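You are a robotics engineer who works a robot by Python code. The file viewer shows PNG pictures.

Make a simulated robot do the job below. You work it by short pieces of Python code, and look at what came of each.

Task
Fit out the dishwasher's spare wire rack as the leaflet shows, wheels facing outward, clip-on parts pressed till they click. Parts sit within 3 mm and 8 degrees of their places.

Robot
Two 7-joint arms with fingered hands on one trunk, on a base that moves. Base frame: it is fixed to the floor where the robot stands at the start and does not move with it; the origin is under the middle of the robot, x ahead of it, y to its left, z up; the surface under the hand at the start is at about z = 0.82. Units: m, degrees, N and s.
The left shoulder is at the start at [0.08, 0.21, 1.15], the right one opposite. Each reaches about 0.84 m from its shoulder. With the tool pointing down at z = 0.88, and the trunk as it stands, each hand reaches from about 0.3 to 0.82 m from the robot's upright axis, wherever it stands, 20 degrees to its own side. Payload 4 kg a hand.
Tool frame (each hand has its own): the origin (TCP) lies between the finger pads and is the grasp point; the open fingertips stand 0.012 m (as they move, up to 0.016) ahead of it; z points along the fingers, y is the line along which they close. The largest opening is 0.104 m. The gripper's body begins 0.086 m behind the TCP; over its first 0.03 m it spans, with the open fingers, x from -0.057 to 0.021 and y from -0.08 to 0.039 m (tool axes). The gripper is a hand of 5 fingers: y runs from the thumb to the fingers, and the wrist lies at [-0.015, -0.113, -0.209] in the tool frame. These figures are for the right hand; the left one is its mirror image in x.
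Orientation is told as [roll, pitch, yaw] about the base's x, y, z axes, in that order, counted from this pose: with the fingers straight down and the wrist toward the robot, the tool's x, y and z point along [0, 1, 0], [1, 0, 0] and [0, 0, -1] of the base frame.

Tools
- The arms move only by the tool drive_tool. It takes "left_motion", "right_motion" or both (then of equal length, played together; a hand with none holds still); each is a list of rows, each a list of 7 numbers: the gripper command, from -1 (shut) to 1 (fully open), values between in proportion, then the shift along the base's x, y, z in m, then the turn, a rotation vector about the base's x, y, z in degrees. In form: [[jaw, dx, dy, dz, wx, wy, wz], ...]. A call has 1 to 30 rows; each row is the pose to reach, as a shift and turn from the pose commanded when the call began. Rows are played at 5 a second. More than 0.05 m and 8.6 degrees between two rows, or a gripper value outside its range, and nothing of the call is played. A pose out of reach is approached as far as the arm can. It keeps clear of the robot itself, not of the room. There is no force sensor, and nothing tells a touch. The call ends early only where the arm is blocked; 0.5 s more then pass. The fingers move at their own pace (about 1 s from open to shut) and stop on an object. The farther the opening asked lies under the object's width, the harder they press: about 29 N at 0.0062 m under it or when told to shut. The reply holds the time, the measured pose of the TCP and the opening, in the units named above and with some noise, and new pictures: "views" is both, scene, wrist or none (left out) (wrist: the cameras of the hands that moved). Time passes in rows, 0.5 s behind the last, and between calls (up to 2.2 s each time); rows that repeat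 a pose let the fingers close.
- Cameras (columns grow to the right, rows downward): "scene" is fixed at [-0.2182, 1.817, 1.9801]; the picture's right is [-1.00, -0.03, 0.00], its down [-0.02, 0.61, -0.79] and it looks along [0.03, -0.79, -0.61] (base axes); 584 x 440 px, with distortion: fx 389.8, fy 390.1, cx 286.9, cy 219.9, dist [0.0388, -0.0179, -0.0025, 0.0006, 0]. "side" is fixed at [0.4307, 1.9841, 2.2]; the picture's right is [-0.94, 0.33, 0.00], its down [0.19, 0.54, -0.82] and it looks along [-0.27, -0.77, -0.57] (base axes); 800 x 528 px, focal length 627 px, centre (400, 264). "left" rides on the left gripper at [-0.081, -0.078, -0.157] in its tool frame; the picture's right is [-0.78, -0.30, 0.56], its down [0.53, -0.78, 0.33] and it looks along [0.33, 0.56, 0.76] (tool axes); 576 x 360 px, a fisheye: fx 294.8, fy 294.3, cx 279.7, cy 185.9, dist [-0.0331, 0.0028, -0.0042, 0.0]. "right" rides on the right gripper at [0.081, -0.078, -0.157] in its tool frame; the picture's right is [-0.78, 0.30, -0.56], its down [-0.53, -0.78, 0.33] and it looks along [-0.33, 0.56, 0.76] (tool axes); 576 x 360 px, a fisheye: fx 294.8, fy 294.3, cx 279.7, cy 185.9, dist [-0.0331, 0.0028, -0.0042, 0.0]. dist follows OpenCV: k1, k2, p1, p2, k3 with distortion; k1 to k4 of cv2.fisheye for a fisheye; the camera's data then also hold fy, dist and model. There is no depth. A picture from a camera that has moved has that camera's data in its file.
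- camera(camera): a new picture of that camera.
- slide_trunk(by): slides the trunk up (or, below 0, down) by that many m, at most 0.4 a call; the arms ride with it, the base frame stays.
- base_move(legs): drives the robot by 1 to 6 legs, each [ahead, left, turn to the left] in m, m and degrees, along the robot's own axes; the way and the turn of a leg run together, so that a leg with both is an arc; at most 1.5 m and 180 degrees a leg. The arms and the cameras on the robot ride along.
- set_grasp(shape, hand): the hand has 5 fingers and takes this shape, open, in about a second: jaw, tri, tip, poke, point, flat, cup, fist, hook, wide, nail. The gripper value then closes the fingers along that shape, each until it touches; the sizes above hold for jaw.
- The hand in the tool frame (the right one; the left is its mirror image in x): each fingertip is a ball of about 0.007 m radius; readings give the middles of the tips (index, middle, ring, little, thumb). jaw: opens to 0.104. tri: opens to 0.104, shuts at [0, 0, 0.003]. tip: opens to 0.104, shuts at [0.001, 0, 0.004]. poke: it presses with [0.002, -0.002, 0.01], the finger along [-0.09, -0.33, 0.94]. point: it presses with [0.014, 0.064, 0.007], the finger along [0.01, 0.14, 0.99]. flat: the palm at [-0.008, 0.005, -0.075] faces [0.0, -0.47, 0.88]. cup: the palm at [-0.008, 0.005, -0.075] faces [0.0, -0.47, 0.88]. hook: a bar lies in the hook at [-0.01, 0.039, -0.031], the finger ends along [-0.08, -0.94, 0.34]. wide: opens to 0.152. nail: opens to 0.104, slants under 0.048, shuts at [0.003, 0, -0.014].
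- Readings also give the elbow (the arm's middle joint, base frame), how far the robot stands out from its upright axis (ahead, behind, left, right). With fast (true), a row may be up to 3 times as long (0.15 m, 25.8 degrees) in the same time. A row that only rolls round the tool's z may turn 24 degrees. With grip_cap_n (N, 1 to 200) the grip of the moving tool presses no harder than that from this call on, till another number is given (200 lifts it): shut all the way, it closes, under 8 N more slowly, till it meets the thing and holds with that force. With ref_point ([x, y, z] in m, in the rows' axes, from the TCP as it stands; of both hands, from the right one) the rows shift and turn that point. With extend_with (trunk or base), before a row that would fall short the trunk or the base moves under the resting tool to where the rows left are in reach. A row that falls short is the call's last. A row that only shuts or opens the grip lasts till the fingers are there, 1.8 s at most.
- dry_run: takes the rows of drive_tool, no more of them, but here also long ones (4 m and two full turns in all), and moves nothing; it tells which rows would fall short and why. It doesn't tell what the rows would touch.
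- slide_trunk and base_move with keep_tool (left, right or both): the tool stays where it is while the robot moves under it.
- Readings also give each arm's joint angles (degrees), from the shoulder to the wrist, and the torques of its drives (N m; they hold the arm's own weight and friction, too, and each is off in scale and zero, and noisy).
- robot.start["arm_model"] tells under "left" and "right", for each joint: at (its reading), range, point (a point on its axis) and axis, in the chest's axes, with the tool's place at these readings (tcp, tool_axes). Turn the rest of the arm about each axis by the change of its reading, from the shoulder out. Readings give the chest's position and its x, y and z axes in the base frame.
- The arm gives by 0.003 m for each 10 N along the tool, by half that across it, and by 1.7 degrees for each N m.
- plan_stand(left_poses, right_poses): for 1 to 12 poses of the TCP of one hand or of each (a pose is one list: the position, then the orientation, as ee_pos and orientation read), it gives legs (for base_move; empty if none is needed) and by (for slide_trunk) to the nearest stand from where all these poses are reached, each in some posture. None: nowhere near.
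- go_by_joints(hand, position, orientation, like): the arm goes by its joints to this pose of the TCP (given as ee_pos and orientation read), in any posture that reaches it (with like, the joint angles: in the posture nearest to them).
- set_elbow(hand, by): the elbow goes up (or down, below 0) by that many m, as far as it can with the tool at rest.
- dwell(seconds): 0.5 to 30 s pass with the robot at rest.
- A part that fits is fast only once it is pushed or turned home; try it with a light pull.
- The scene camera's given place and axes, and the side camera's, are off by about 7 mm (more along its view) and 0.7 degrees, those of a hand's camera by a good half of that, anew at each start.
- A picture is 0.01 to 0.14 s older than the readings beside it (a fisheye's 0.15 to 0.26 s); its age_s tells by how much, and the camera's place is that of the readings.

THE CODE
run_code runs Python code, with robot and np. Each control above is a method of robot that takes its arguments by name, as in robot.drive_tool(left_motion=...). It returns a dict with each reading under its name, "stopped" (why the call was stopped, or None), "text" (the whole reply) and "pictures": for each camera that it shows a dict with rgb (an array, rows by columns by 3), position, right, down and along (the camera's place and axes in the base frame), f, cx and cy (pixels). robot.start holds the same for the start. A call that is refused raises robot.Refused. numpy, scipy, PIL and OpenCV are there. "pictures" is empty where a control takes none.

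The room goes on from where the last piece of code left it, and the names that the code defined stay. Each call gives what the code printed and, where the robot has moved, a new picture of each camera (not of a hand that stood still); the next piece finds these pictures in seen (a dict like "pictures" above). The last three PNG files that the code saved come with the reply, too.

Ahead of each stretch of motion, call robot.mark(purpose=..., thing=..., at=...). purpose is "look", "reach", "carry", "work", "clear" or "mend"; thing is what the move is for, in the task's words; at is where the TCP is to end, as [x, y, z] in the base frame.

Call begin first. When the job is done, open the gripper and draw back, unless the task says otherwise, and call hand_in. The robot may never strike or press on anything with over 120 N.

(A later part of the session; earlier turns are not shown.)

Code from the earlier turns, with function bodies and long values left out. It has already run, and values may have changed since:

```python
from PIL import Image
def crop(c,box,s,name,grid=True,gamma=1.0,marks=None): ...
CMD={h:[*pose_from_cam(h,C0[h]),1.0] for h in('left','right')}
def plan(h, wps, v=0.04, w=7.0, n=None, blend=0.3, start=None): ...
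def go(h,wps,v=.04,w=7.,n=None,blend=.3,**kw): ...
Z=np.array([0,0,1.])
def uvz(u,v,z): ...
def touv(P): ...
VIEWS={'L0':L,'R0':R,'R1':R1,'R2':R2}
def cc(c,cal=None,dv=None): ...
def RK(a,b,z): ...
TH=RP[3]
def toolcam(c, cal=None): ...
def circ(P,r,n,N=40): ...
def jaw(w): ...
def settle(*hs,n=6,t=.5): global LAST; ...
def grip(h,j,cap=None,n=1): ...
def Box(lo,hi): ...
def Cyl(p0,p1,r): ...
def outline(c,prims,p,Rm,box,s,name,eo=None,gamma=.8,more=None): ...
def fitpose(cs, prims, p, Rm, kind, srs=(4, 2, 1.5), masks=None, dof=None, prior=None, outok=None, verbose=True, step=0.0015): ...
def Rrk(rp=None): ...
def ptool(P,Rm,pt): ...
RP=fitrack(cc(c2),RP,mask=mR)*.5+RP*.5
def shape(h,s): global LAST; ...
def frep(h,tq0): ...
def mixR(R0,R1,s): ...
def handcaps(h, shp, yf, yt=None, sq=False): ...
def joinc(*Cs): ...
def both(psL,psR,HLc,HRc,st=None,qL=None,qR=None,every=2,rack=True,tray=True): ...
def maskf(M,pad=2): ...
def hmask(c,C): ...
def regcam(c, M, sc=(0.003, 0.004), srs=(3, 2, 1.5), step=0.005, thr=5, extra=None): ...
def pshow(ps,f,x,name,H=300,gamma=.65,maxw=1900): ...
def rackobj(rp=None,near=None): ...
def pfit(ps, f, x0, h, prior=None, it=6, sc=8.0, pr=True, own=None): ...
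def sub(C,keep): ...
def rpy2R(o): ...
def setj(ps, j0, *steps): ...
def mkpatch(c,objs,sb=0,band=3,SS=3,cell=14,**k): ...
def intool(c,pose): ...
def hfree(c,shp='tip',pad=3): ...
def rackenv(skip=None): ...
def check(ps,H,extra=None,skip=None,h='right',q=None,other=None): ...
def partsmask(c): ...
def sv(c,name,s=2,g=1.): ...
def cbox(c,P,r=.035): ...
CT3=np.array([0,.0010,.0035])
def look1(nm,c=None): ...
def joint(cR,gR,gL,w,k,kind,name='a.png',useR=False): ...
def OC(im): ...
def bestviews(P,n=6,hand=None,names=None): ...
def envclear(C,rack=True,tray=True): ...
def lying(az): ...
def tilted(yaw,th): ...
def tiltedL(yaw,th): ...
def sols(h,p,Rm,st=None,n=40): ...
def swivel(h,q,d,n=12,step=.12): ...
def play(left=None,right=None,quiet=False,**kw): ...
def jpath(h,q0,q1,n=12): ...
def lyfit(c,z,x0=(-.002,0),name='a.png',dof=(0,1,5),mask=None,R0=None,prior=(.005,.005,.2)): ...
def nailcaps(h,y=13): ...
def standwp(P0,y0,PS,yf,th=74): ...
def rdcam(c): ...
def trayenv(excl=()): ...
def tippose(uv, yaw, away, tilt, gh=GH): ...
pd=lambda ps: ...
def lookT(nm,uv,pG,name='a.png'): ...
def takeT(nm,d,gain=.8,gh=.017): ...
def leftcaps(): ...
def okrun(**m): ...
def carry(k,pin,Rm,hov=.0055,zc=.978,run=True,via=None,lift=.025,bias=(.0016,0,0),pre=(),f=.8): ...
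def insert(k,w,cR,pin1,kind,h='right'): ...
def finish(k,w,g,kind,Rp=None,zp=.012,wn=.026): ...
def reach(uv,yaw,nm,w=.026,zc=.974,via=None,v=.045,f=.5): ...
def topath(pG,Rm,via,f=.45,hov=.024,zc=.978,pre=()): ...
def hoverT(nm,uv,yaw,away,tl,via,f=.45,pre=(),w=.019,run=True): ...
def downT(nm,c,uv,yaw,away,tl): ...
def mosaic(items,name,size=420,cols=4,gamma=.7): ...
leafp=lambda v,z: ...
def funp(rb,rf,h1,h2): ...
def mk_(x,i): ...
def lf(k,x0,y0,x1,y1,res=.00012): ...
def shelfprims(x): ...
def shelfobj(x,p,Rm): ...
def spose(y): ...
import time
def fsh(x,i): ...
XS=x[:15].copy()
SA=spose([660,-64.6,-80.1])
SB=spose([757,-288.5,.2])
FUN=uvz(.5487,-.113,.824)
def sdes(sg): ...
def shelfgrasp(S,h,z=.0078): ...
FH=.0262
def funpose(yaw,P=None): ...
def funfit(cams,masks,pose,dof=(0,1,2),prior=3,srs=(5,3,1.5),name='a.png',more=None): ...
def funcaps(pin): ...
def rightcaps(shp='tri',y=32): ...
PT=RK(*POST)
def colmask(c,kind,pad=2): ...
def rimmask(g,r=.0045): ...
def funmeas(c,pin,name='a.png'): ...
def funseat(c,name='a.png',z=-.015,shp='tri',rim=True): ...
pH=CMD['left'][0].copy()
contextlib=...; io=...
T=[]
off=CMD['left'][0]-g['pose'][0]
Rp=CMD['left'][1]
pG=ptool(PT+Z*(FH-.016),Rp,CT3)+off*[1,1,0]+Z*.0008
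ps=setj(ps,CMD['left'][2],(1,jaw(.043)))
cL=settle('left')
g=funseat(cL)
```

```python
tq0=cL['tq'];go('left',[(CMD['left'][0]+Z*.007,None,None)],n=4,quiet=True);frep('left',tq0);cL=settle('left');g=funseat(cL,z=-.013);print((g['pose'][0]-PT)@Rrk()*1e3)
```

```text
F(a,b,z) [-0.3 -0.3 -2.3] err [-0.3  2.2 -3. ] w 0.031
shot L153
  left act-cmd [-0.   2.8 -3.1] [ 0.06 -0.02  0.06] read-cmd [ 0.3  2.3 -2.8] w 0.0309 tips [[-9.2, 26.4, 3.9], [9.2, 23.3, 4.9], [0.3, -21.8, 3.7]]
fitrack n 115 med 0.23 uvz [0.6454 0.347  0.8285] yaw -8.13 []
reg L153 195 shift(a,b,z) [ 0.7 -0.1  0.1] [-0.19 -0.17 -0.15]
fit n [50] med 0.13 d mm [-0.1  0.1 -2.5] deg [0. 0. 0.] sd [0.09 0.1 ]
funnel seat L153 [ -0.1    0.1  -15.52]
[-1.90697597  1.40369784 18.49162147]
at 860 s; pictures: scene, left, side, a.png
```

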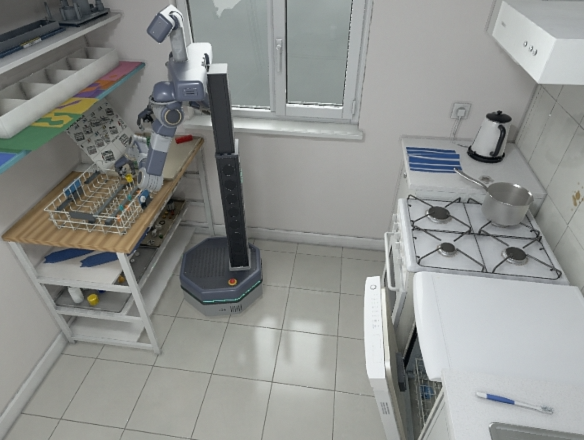

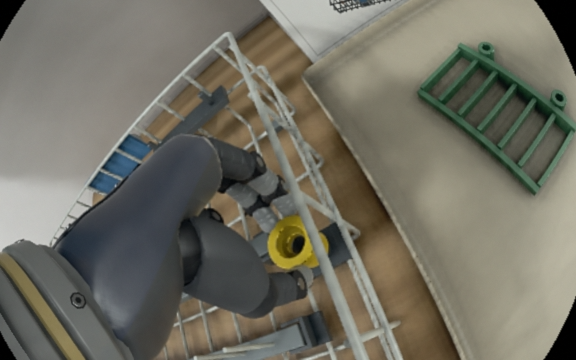

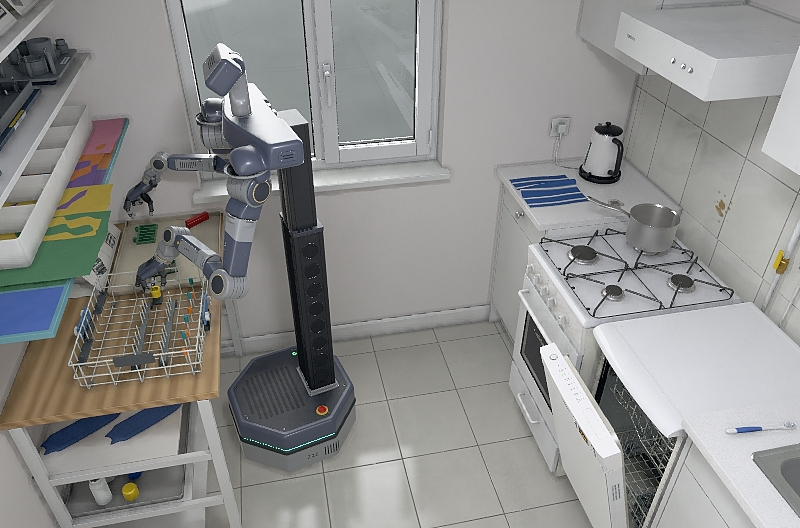

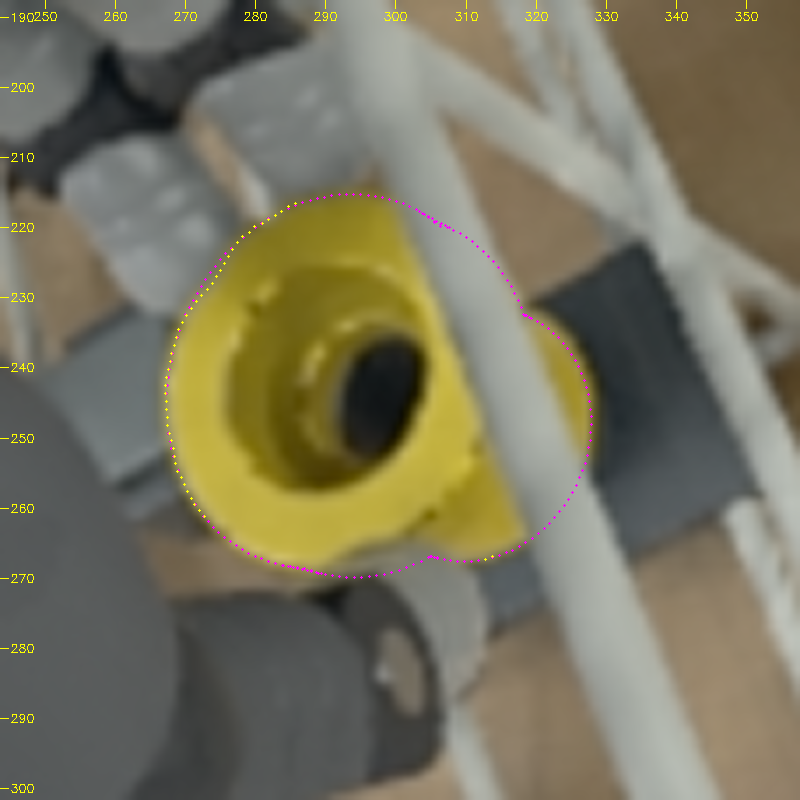

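```python
def ledgeprims(x,sg):
    pa,b1,b2,pr_,zt,z1,z0,a0,a1,e0,e1=np.array(x[:11])*1e-3
    return [Box([a0,sg*(e0+(e1-e0)*i/3),z0],[a1,sg*(e0+(e1-e0)*(i+1)/3),z1]) for i in range(3)],[Cyl([pa,sg*b,z1],[pa,sg*b,zt],pr_) for b in(b1,b2)]
def ledgeobj(x,sg,rp=None): rp=RP if rp is None else rp;A,B=ledgeprims(x,sg);return [(7,A,rp[:3],Rrk(rp)),(8,B,rp[:3],Rrk(rp))]
XL=np.array([160,80,160,3.2,80,62,54,152,178,68,172.]);GL={}
spec=[('R105',1,'tri'),('R109',1,'tri'),('R114',1,'tri'),('R96',-1,'tri'),('R94',-1,'tri'),('L126',-1,'tip'),('L128',-1,'tip'),('L140',-1,'tri'),('L151',-1,'tri')]
items=[]
for k,sg,shp in spec:
    c=VIEWS[k]
    with contextlib.redirect_stdout(io.StringIO()) as f_: GL[k]=regcam(c,hfree(c,shp)[1]|partsmask(cc(c))|colmask(c,'yellow')|colmask(c,'green'))
    print(f_.getvalue().split('\n')[-2])
    mk=[np.array([RK(.16,sg*b,z) for z in(.062,.08)]) for b in(.08,.16)]+[np.array([RK(a,sg*b,.062) for a,b in((.152,.068),(.178,.068),(.178,.172),(.152,.172),(.152,.068))])]
    items.append((GL[k],RK(.16,sg*(.1 if sg>0 else .14),.065),.055,mk))
mosaic(items,'a.png',size=600,cols=3)
```

```text
reg R105 478 shift(a,b,z) [-2.6  0.3 -1. ] [ 0.14 -0.02  0.07]
reg R109 472 shift(a,b,z) [-0.8  1.  -1.3] [ 0.2   0.   -0.01]
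reg R114 461 shift(a,b,z) [-0.1  0.6 -0.6] [ 0.14 -0.11  0.04]
reg R96 442 shift(a,b,z) [-0.3  0.  -0.7] [ 0.22 -0.01 -0.08]
reg R94 539 shift(a,b,z) [-1.3  1.1 -1.3] [ 0.21  0.06 -0.04]
reg L126 473 shift(a,b,z) [ 0.  -0.8  0.5] [-0.09 -0.15 -0.05]
reg L128 414 shift(a,b,z) [-0.4  0.2  0.8] [-0.13 -0.3  -0.19]
reg L140 205 shift(a,b,z) [ 0.9  0.1 -0.2] [-0.27 -0.22 -0.18]
reg L151 268 shift(a,b,z) [ 0.2  0.3 -0.4] [-0.26 -0.22 -0.18]
at 860 s; pictures: a.png
```

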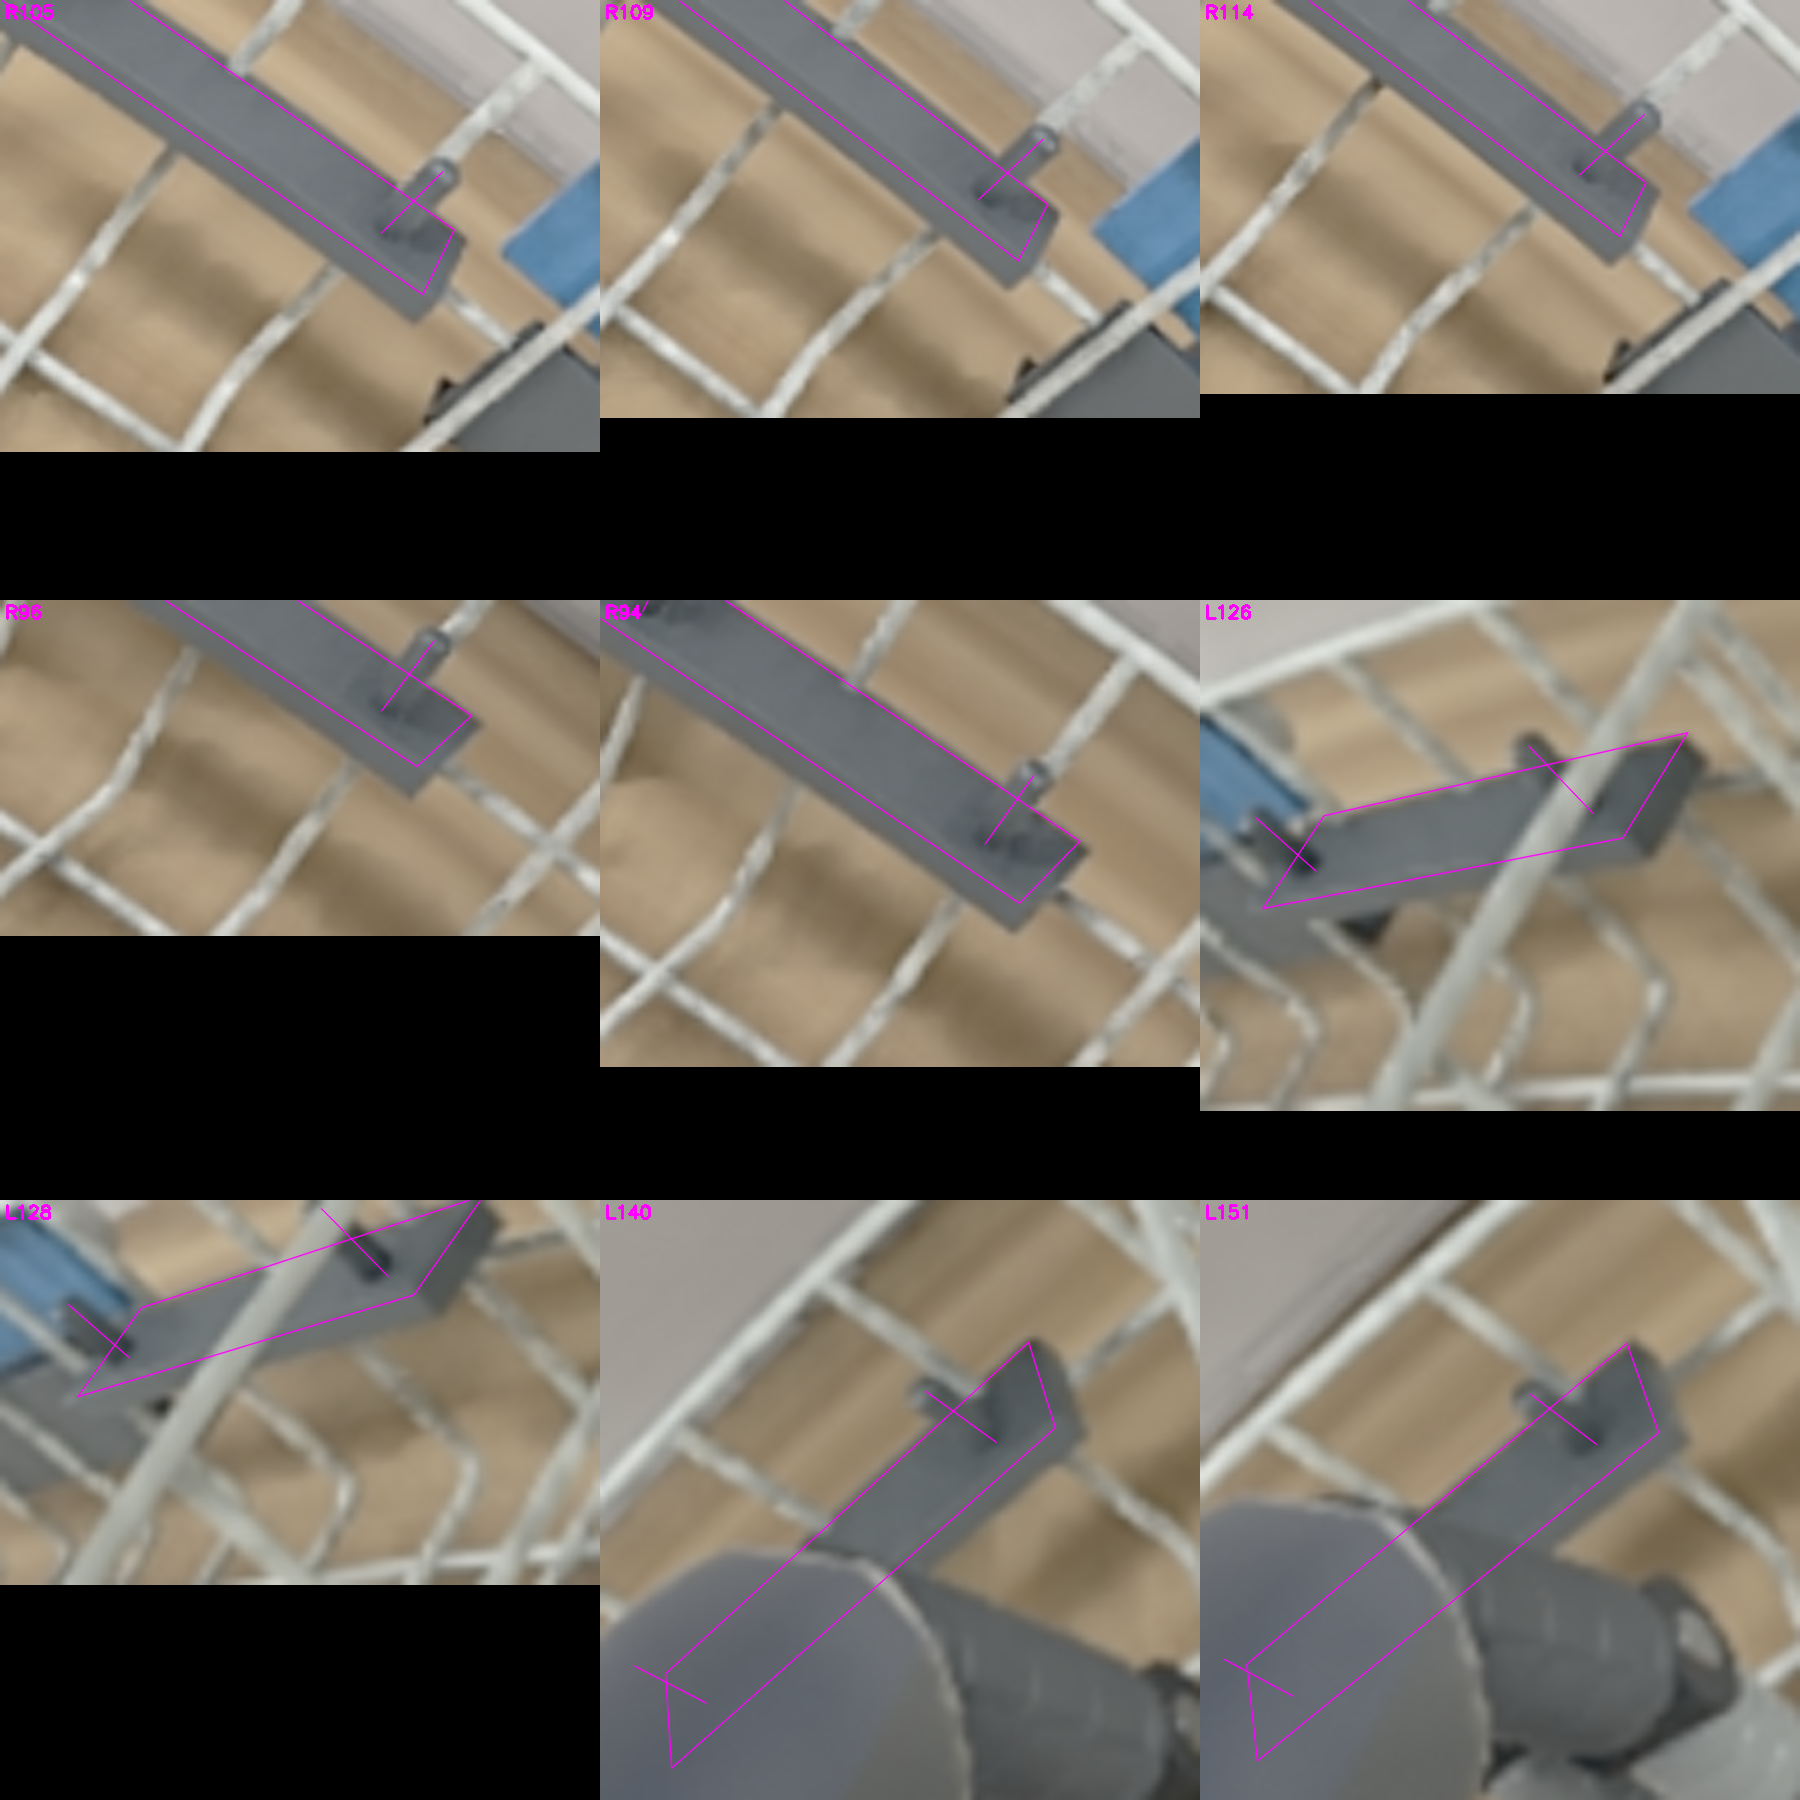

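```python
t0=time.time();use=[spec[i] for i in(0,2,3,4,5,6,7,8)];RO=rackobj(RP)
fl=lambda x,i:ledgeobj(x,use[i][1])
PS=[mkpatch(GL[k],fl(XL,i),SS=3,static=[RO],mask=maskf(hfree(VIEWS[k],shp)[1],2),band=3) for i,(k,sg,shp) in enumerate(use)]
XL=pfit(PS,fl,XL,.3,[3,.5,.5,1,3,3,3,3,3,3,3],it=6,pr=2);print(time.time()-t0);pshow(PS,fl,XL,'a.png',H=300)
```

```text
pfit it 5 rms 7.4 x [158.62, 80.03, 160.34, 3.21, 81.84, 64.22, 56.3, 150.74, 174.85, 65.14, 174.81] sd [0.11, 0.07, 0.08, 0.05, 0.11, 0.05, 0.06, 0.09, 0.09, 0.07, 0.08]
22.088335037231445
at 860 s; pictures: a.png
```

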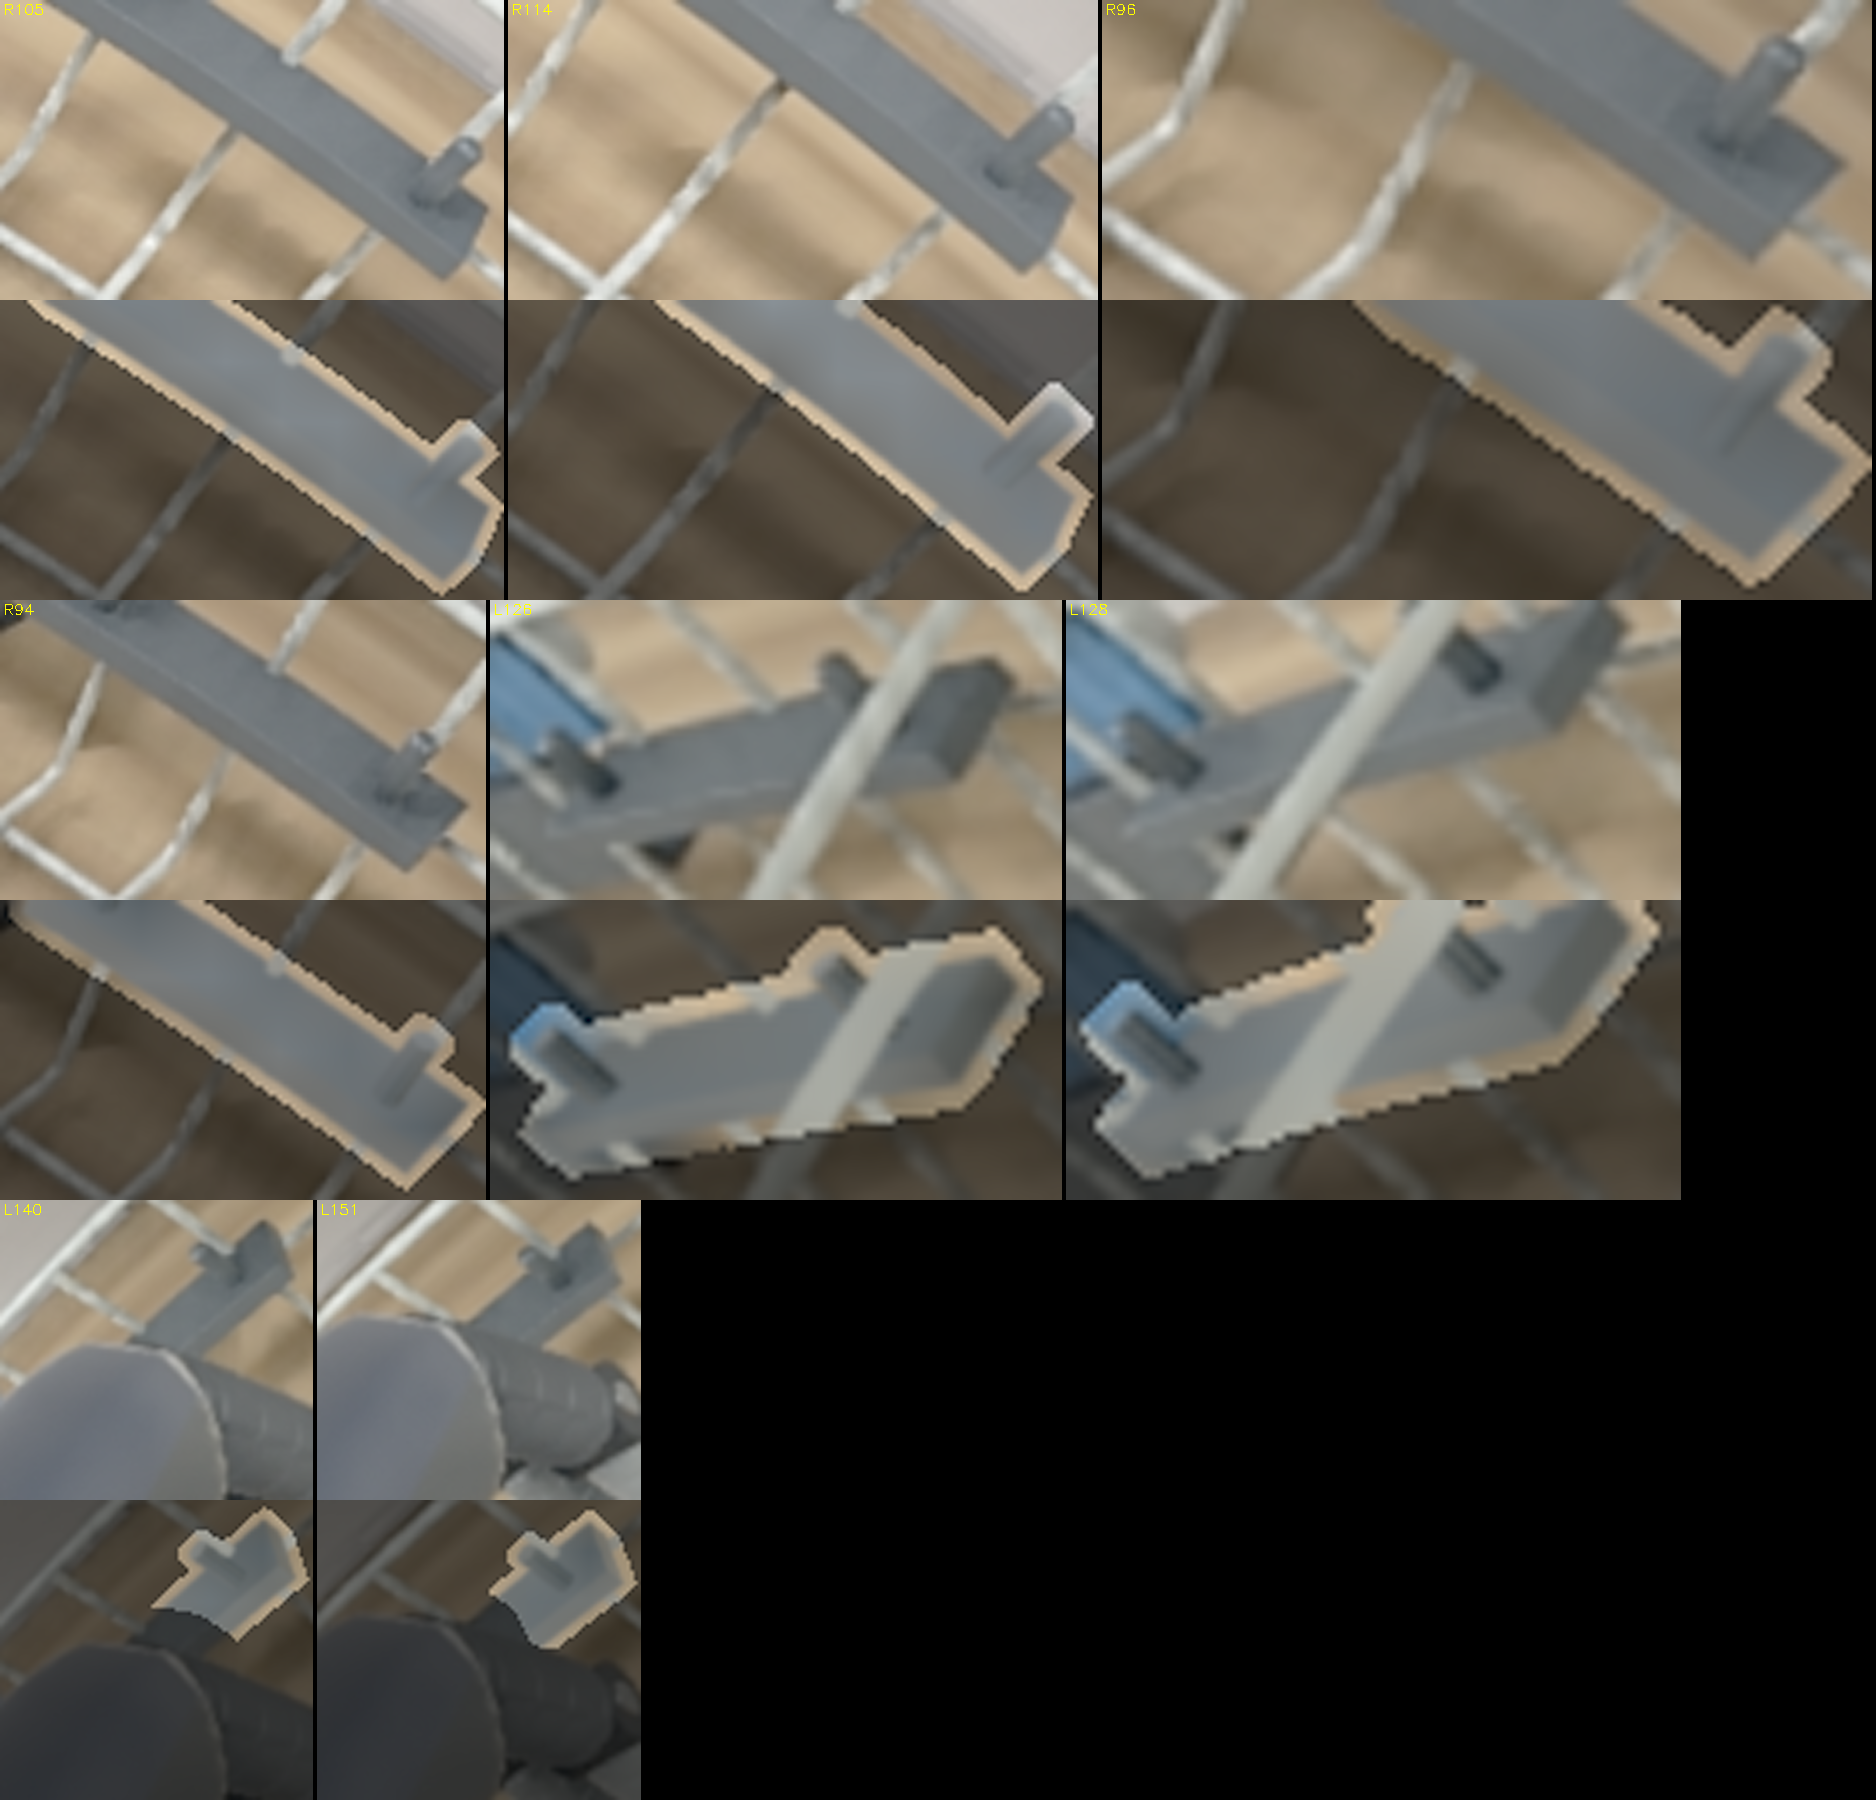

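```python
def sdes(sg): return RK(.1587,sg*.1201,.0642),Rrk()
def shelfgrasp(S,h,z=.0085,pitch=1.5,gy=0.): Rm=S[1]@rpy2R([0,-pitch,0]);return ptool(S[0]+S[1]@np.array([-.0425,gy,z]),Rm,np.array([0,.0005,.003])),Rm
_rackenv0=rackenv
def rackenv(skip=None):
    C=[_rackenv0(skip),(['funnel'],(PT+Z*.0)[None],(PT-Z*.003)[None],np.array([.02]))]
    for sg in(1,-1): C.append((['ledge']*3+['pin']*2,np.array([RK(a,sg*.069,.0602) for a in(.155,.163,.171)]+[RK(.1587,sg*b,.064) for b in(.08,.16)]),np.array([RK(a,sg*.171,.0602) for a in(.155,.163,.171)]+[RK(.1587,sg*b,.079) for b in(.08,.16)]),np.array([.004]*3+[.0032]*2)))
    return joinc(*C)
E=rackenv();pA,RA_=shelfgrasp(SA,'left');p0,R0=CMD['left'][:2]
a=[p0,R0,jaw(.048)];ps=[a,a]+plan('left',[(p0*[1,1,0]+Z*.975,None,None,.022),(uvz(.645,.04,.975),mixR(R0,RA_,.55),None),(pA+Z*.06,RA_,None)],v=.04,w=7.5,blend=.35,start=a)
check(ps[2:],handcaps('left','tri',31,32),h='left',other=rightcaps())
if okrun(left=ps):
    robot.mark(purpose='clear',thing='yellow funnel',at=(p0*[1,1,0]+Z*.975).tolist());play(left=ps[:2],quiet=True,grip_cap_n=200)
    robot.mark(purpose='reach',thing='green shelves',at=pA.tolist());play(left=ps[2:]);shape('left','tip');shape('right','tip');cL,cR=settle('left','right');sv(cL,'a.png');sv(cR,'b.png')
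```

```text
17 rows; rack ('md0', 'funnel', 10.2) other ('palm', 'cam', 161.3) env (78, 'table') margin 30 err 0 q [-14.  48. -67.  60.  64. -51. -34.]
left t 864.9 pos [0.6462, -0.0917, 0.8937] [-0.1, -1.4, -86.0] err mm [-0.2  0.9 -1.8] deg [0.1 0.1 0.3] w 0.0476 q [-10.6, 53.1, -79.0, 61.0, 71.1, -45.9, -30.0]
shot L154
  left act-cmd [ 0.6  2.1 -2. ] [ 0.07 -0.02  0.44] read-cmd [-0.1  1.  -1.9] w 0.0978 tips [[0.6, 57.7, 2.8], [8.7, -3.1, -46.7], [-0.1, -59.3, 1.2]]
shot R203
  right act-cmd [ 2.  -2.5 -0.2] [ 0.06 -0.22 -0.09] read-cmd [ 1.8 -2.4 -0.2] w 0.1041 tips [[1.6, 59.8, 2.5], [-9.2, -3.9, -46.8], [-0.4, -58.8, 1.1]]
at 869 s; pictures: scene, right, left, side, a.png, b.png
```

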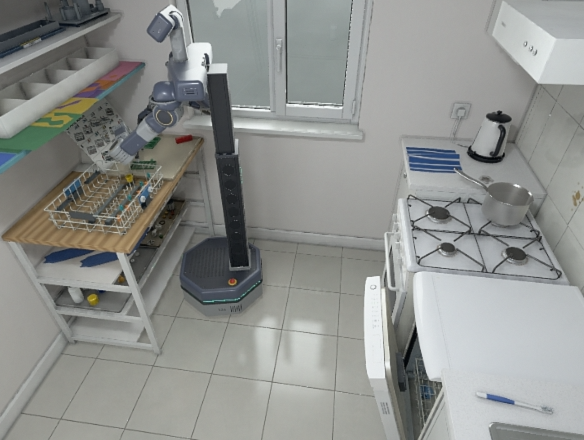

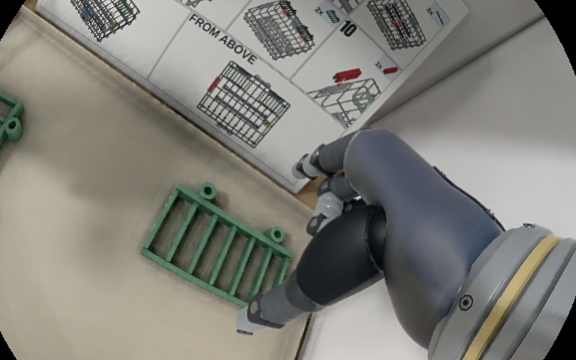

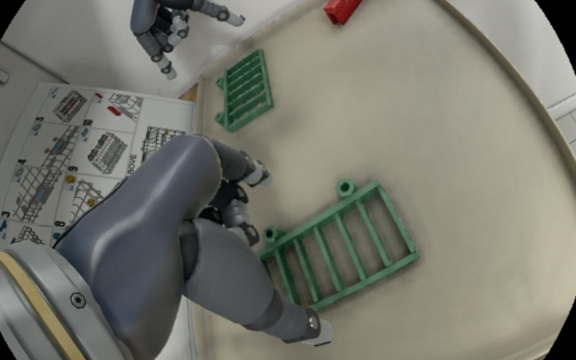

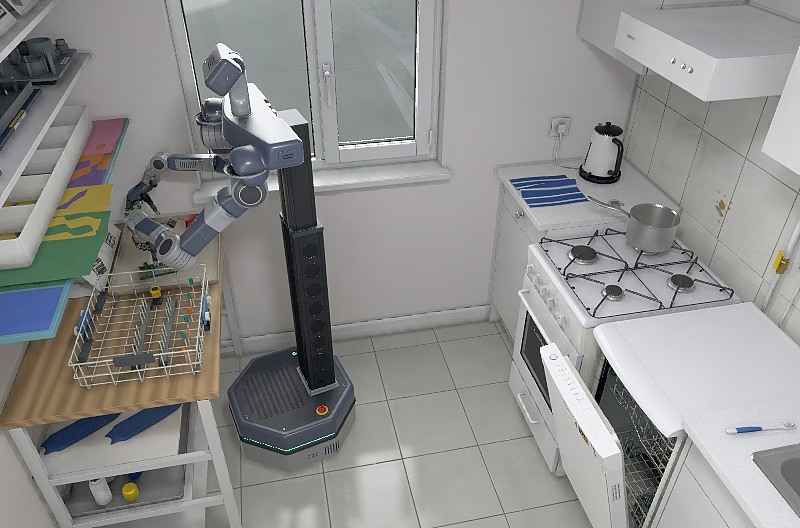

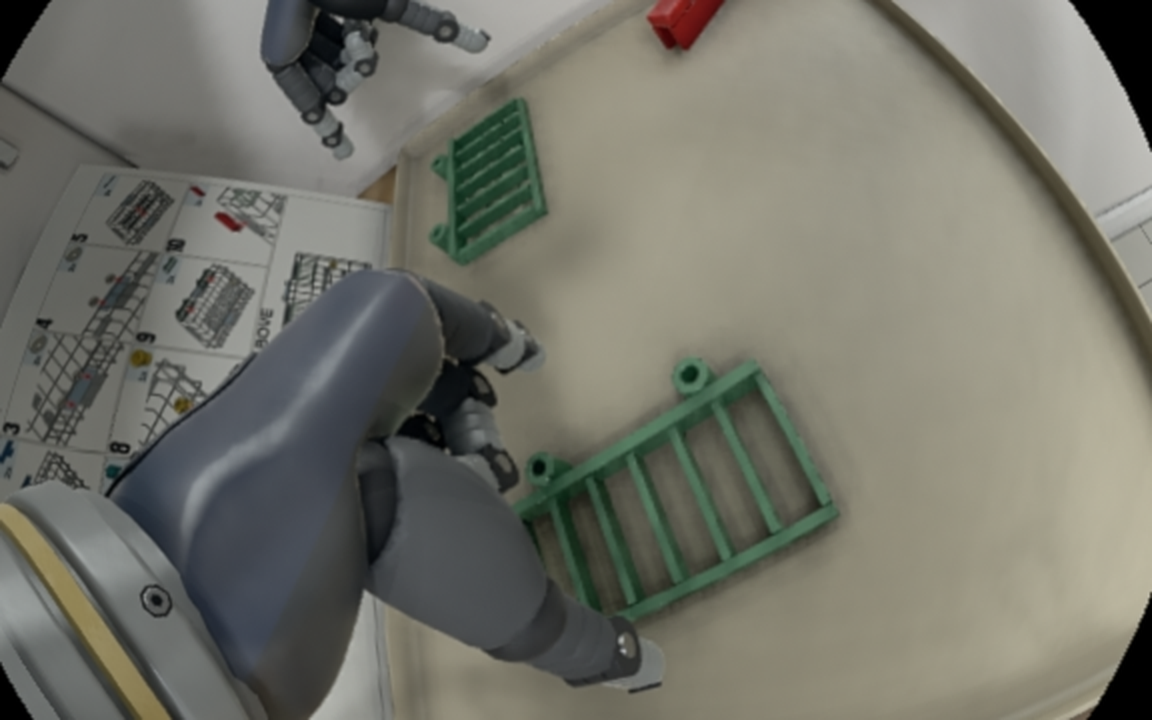

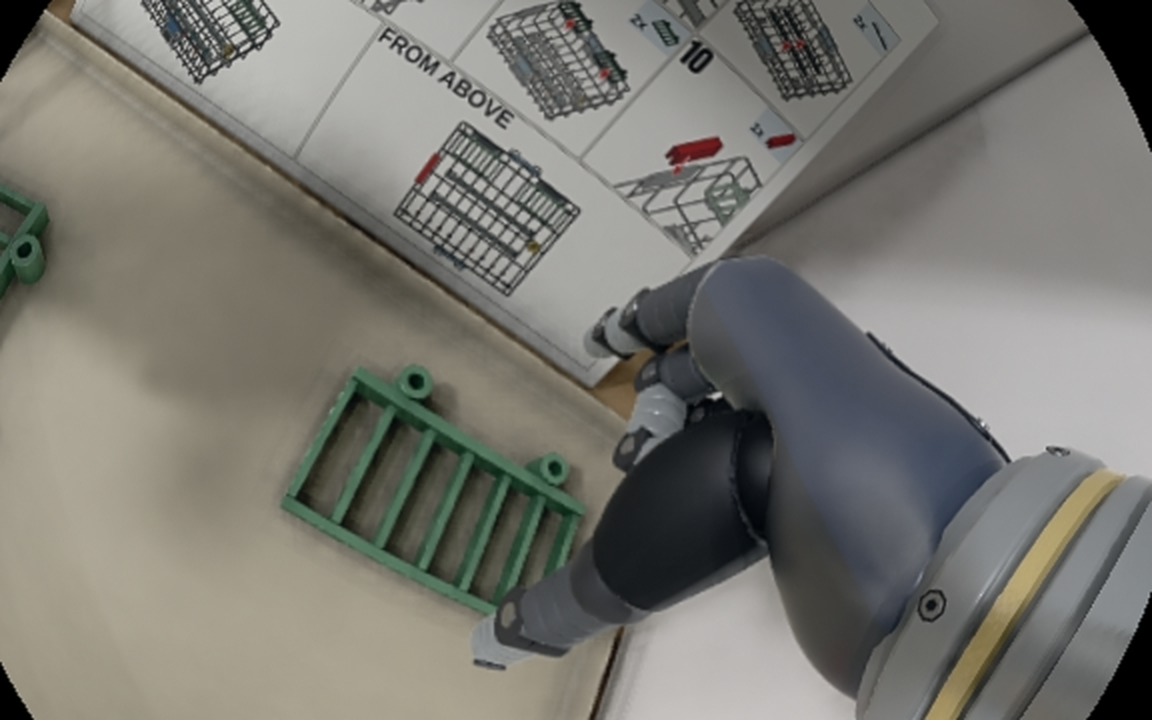

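```python
def shelfedge():
    rs,ri,hs,sy,b0,b1,hb,Lb,f0,f1,hf,Lf,sw,sp,sh=XS*1e-3
    return [Box([b0,-Lb,0],[b1,Lb,hb]),Box([f0,-Lf,0],[f1,Lf,hf])]+[Box([f1,sp*i-sw,0],[b0,sp*i+sw,sh]) for i in range(-3,4)]+[Cyl([0,s*sy,0],[0,s*sy,hs],rs) for s in(1,-1)]
SE=shelfedge();SC0=np.array([-.04,0,.007])
def greenish(a): a=np.asarray(a,float);return np.clip(((a[...,1]-a[...,0])/(a.sum(-1)/3+8)-.02)/.25,0,1)
def shelffit(cams,masks,pose,dof=(0,1,5),prior=4,srs=(5,3,1.5),name='a.png',more=None):
    B6=np.zeros((6,6));B6[:3,:3]=pose[1];B6[3:,3:]=pose[1];B=B6[:,list(dof)];pv=np.broadcast_to(prior,len(dof))*np.array([1e-3]*3+[np.pi/180]*3)[list(dof)]
    prs=[(x[0],x[1]-SC0,x[2]-SC0,*x[3:]) for x in SE];p,Rm,Eo=fitpose(cams,prs,pose[0]+pose[1]@SC0,pose[1],greenish,srs=srs,masks=masks,dof=B,prior=pv,step=.0015);T=[]
    for c,e in zip(cams,Eo):
        b,s=cbox(c,p,.085);t=outline(c,prs,p,Rm,b,s*1.2,name,e,more=more);T.append(np.pad(t,((0,964-t.shape[0]),(0,964-t.shape[1]),(0,0))))
    Image.fromarray(np.hstack(T)).save(name);return p-Rm@SC0,Rm
def tipmask(c,pad=2):
    t=c['tips']*1e3;C=handcaps(c['hand'],'tip',abs(t[0][1]),abs(t[4][1]));return maskf(hmask(c,sub(C,lambda i:not C[0][i].startswith('cam')))|hfree(c,'tip')[1],pad)
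SA1=shelffit([rdcam(cL)],[tipmask(cL)],SA,dof=(0,1,2,5),prior=[4,4,1,3]);SB1=shelffit([rdcam(cR)],[tipmask(cR)],SB,dof=(0,1,2,5),prior=[4,4,1,3],name='b.png')
for S in(SA1,SB1): print(touv(S[0]).round(4),np.degrees(np.arctan2(S[1][1,0],S[1][0,0])-TH).round(2))
```

```text
fit n [698] med 0.17 d mm [ 0.1  0.5 -0.1] deg [0. 0. 0.] sd [0.06 0.04 0.12 0.77]
fit n [772] med 0.16 d mm [ 0.6  0.2 -0.1] deg [ 0.   0.  -0.1] sd [0.05 0.04 0.11 0.78]
[ 0.6601 -0.0641  0.8239] -80.07
[ 0.7576 -0.2883  0.8239] 0.15
at 869 s; pictures: a.png, b.png
```

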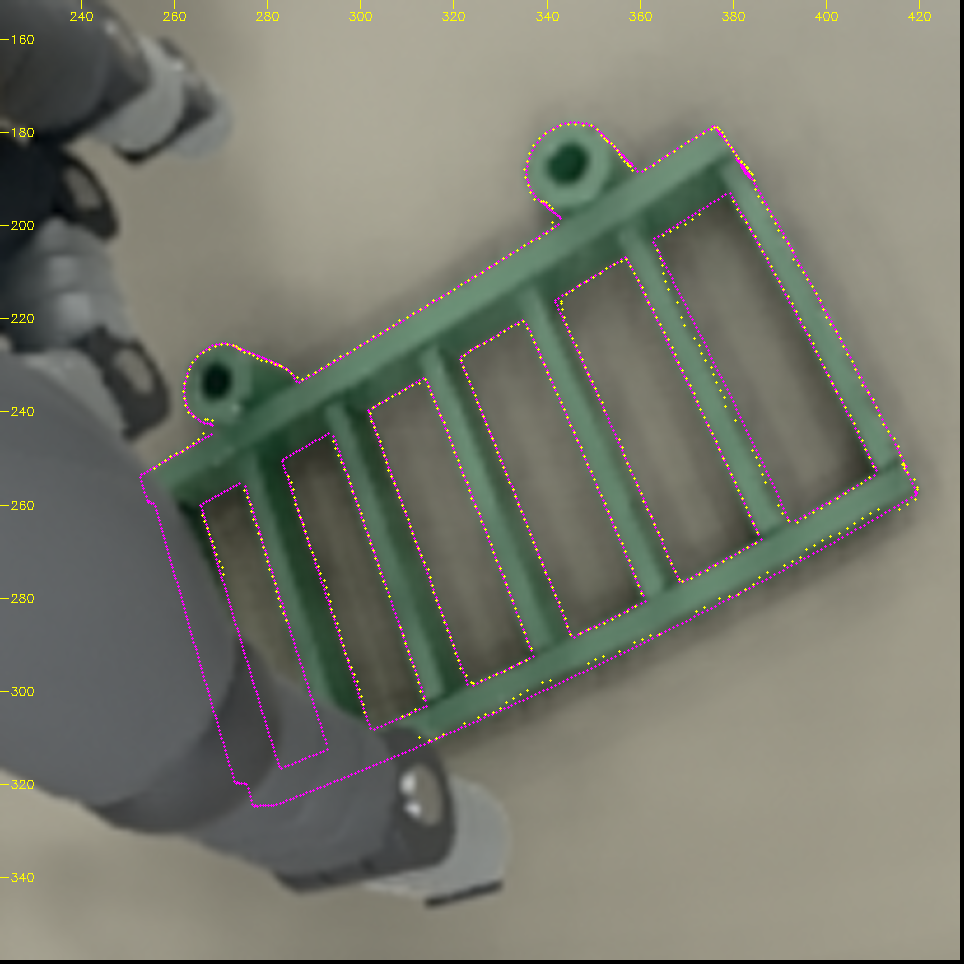

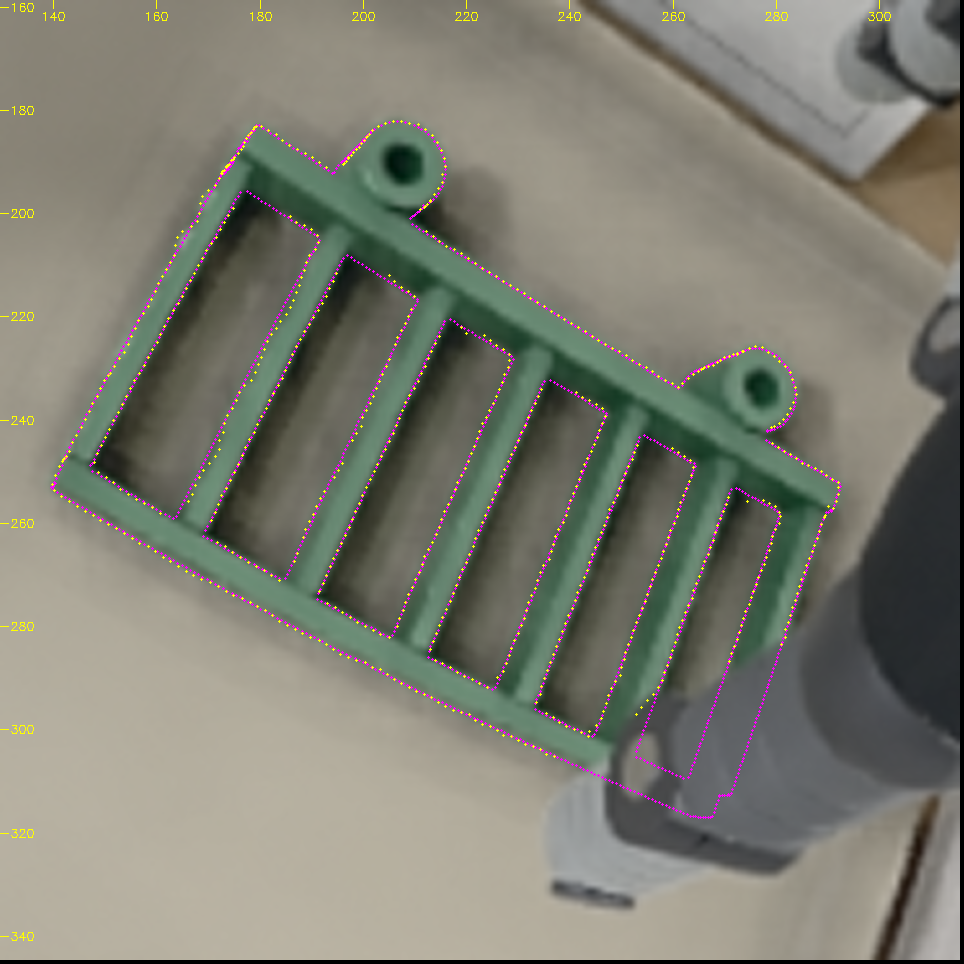

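```python
SA=(SA1[0]*[1,1,0]+Z*.824,SA1[1]);SB=(SB1[0]*[1,1,0]+Z*.824,SB1[1])
pA,RA_=shelfgrasp(SA,'left',z=.0093);pB,RB_=shelfgrasp(SB,'right',z=.0085);pA=pA-np.array([0,.0008,0]);pB=pB-np.array([.0008,-.001,0])
psL=setj(plan('left',[(pA+Z*.02,RA_,None,.02),(pA,None,None,.008)],n=8),1,(0,jaw(.086)));psR=setj(plan('right',[(pB+Z*.02,RB_,None,.028),(pB,None,None,.008)],n=8),1,(0,jaw(.086)))
HT=lambda h,y=50:handcaps(h,'tip',y,y+1)
both(psL,psR,HT('left'),HT('right'),every=7,rack=True,tray=False);tqL,tqR=cL['tq'],cR['tq']
if okrun(left=psL,right=psR):
    play(left=psL,right=psR);frep('left',tqL);frep('right',tqR);cL,cR=settle('left','right')
    pinL=shelffit([toolcam(cL)],[tipmask(cL)],intool(dict(pose=cL['read']),SA),dof=(0,1,2,5),prior=[4,4,1,3]);pinR=shelffit([toolcam(cR)],[tipmask(cR)],intool(dict(pose=cR['read']),SB),dof=(0,1,2,5),prior=[4,4,1,3],name='b.png')
    for pin_ in(pinL,pinR): print('front/back mid in tool',((pin_[0]+pin_[1]@[-.0778,0,0])*1e3).round(1),((pin_[0]+pin_[1]@[-.007,0,0])*1e3).round(1))
```

```text
0 L [-12.  52. -76.  59.  70. -47. -32.] 57 (79, 'table') R [-68. -39.  94.  92.  47. -57. -13.] 27 (96, 'leaf') ('palm', 'cam', 160.0)
7 L [-18.  44. -64.  49.  66. -45. -44.] 47 (24, 'table') R [-66. -32.  90.  80.  47. -46. -24.] 34 (23, 'table') ('palm', 'cam', 145.6)
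left t 873.4 pos [0.6479, -0.0923, 0.8428] [-0.1, -3.0, -86.3] err mm [1.4 0.6 6.5] deg [-1.5  0.  -0. ] w 0.0837 q [-14.2, 49.0, -77.5, 51.1, 76.7, -39.5, -41.4]
right t 873.4 pos [0.6773, -0.3628, 0.8399] [-0.1, -2.4, -5.9] err mm [-1.   0.2  4.4] deg [-0.2 -0.9  0.2] w 0.0882 q [-64.9, -35.4, 86.1, 81.8, 49.0, -43.3, -21.0]
  F(a,b,z) [-0.1 -0.  12.7] err [1.3 0.8 6.5] w 0.0837
  F(a,b,z) [-0.8  0.  10.1] err [-1.   0.   4.4] w 0.0882
shot L155
  left act-cmd [ 1.5 -0.1  7. ] [-1.73 -0.17 -0.01] read-cmd [ 0.8 -1.9  6.5] w 0.0842 tips [[-0.1, 54.3, 2.4], [8.7, -3.1, -46.7], [0.0, -51.2, 2.9]]
shot R204
  right act-cmd [ 2.9 -1.4  5.6] [-0.22 -1.2  -0.09] read-cmd [ 0.7 -0.   6. ] w 0.0866 tips [[-0.3, 54.1, 3.3], [-9.2, -2.6, -47.3], [-0.2, -50.7, 2.5]]
fit n [198] med 0.21 d mm [4.2 8.5 0.3] deg [ 0.  -0.2  3.6] sd [1.22 0.1  0.21 3.37]
fit n [175] med 0.14 d mm [ 0.3  2.5 -0.4] deg [ 0.  -0.   0.4] sd [1.4  0.08 0.16 3.5 ]
front/back mid in tool [  5.9 -29.8  16.9] [ 1.6 40.7 20.9]
front/back mid in tool [ -0.3 -32.8  15.5] [-0.8 38.  18.8]
at 874 s; pictures: scene, right, left, side, a.png, b.png
```

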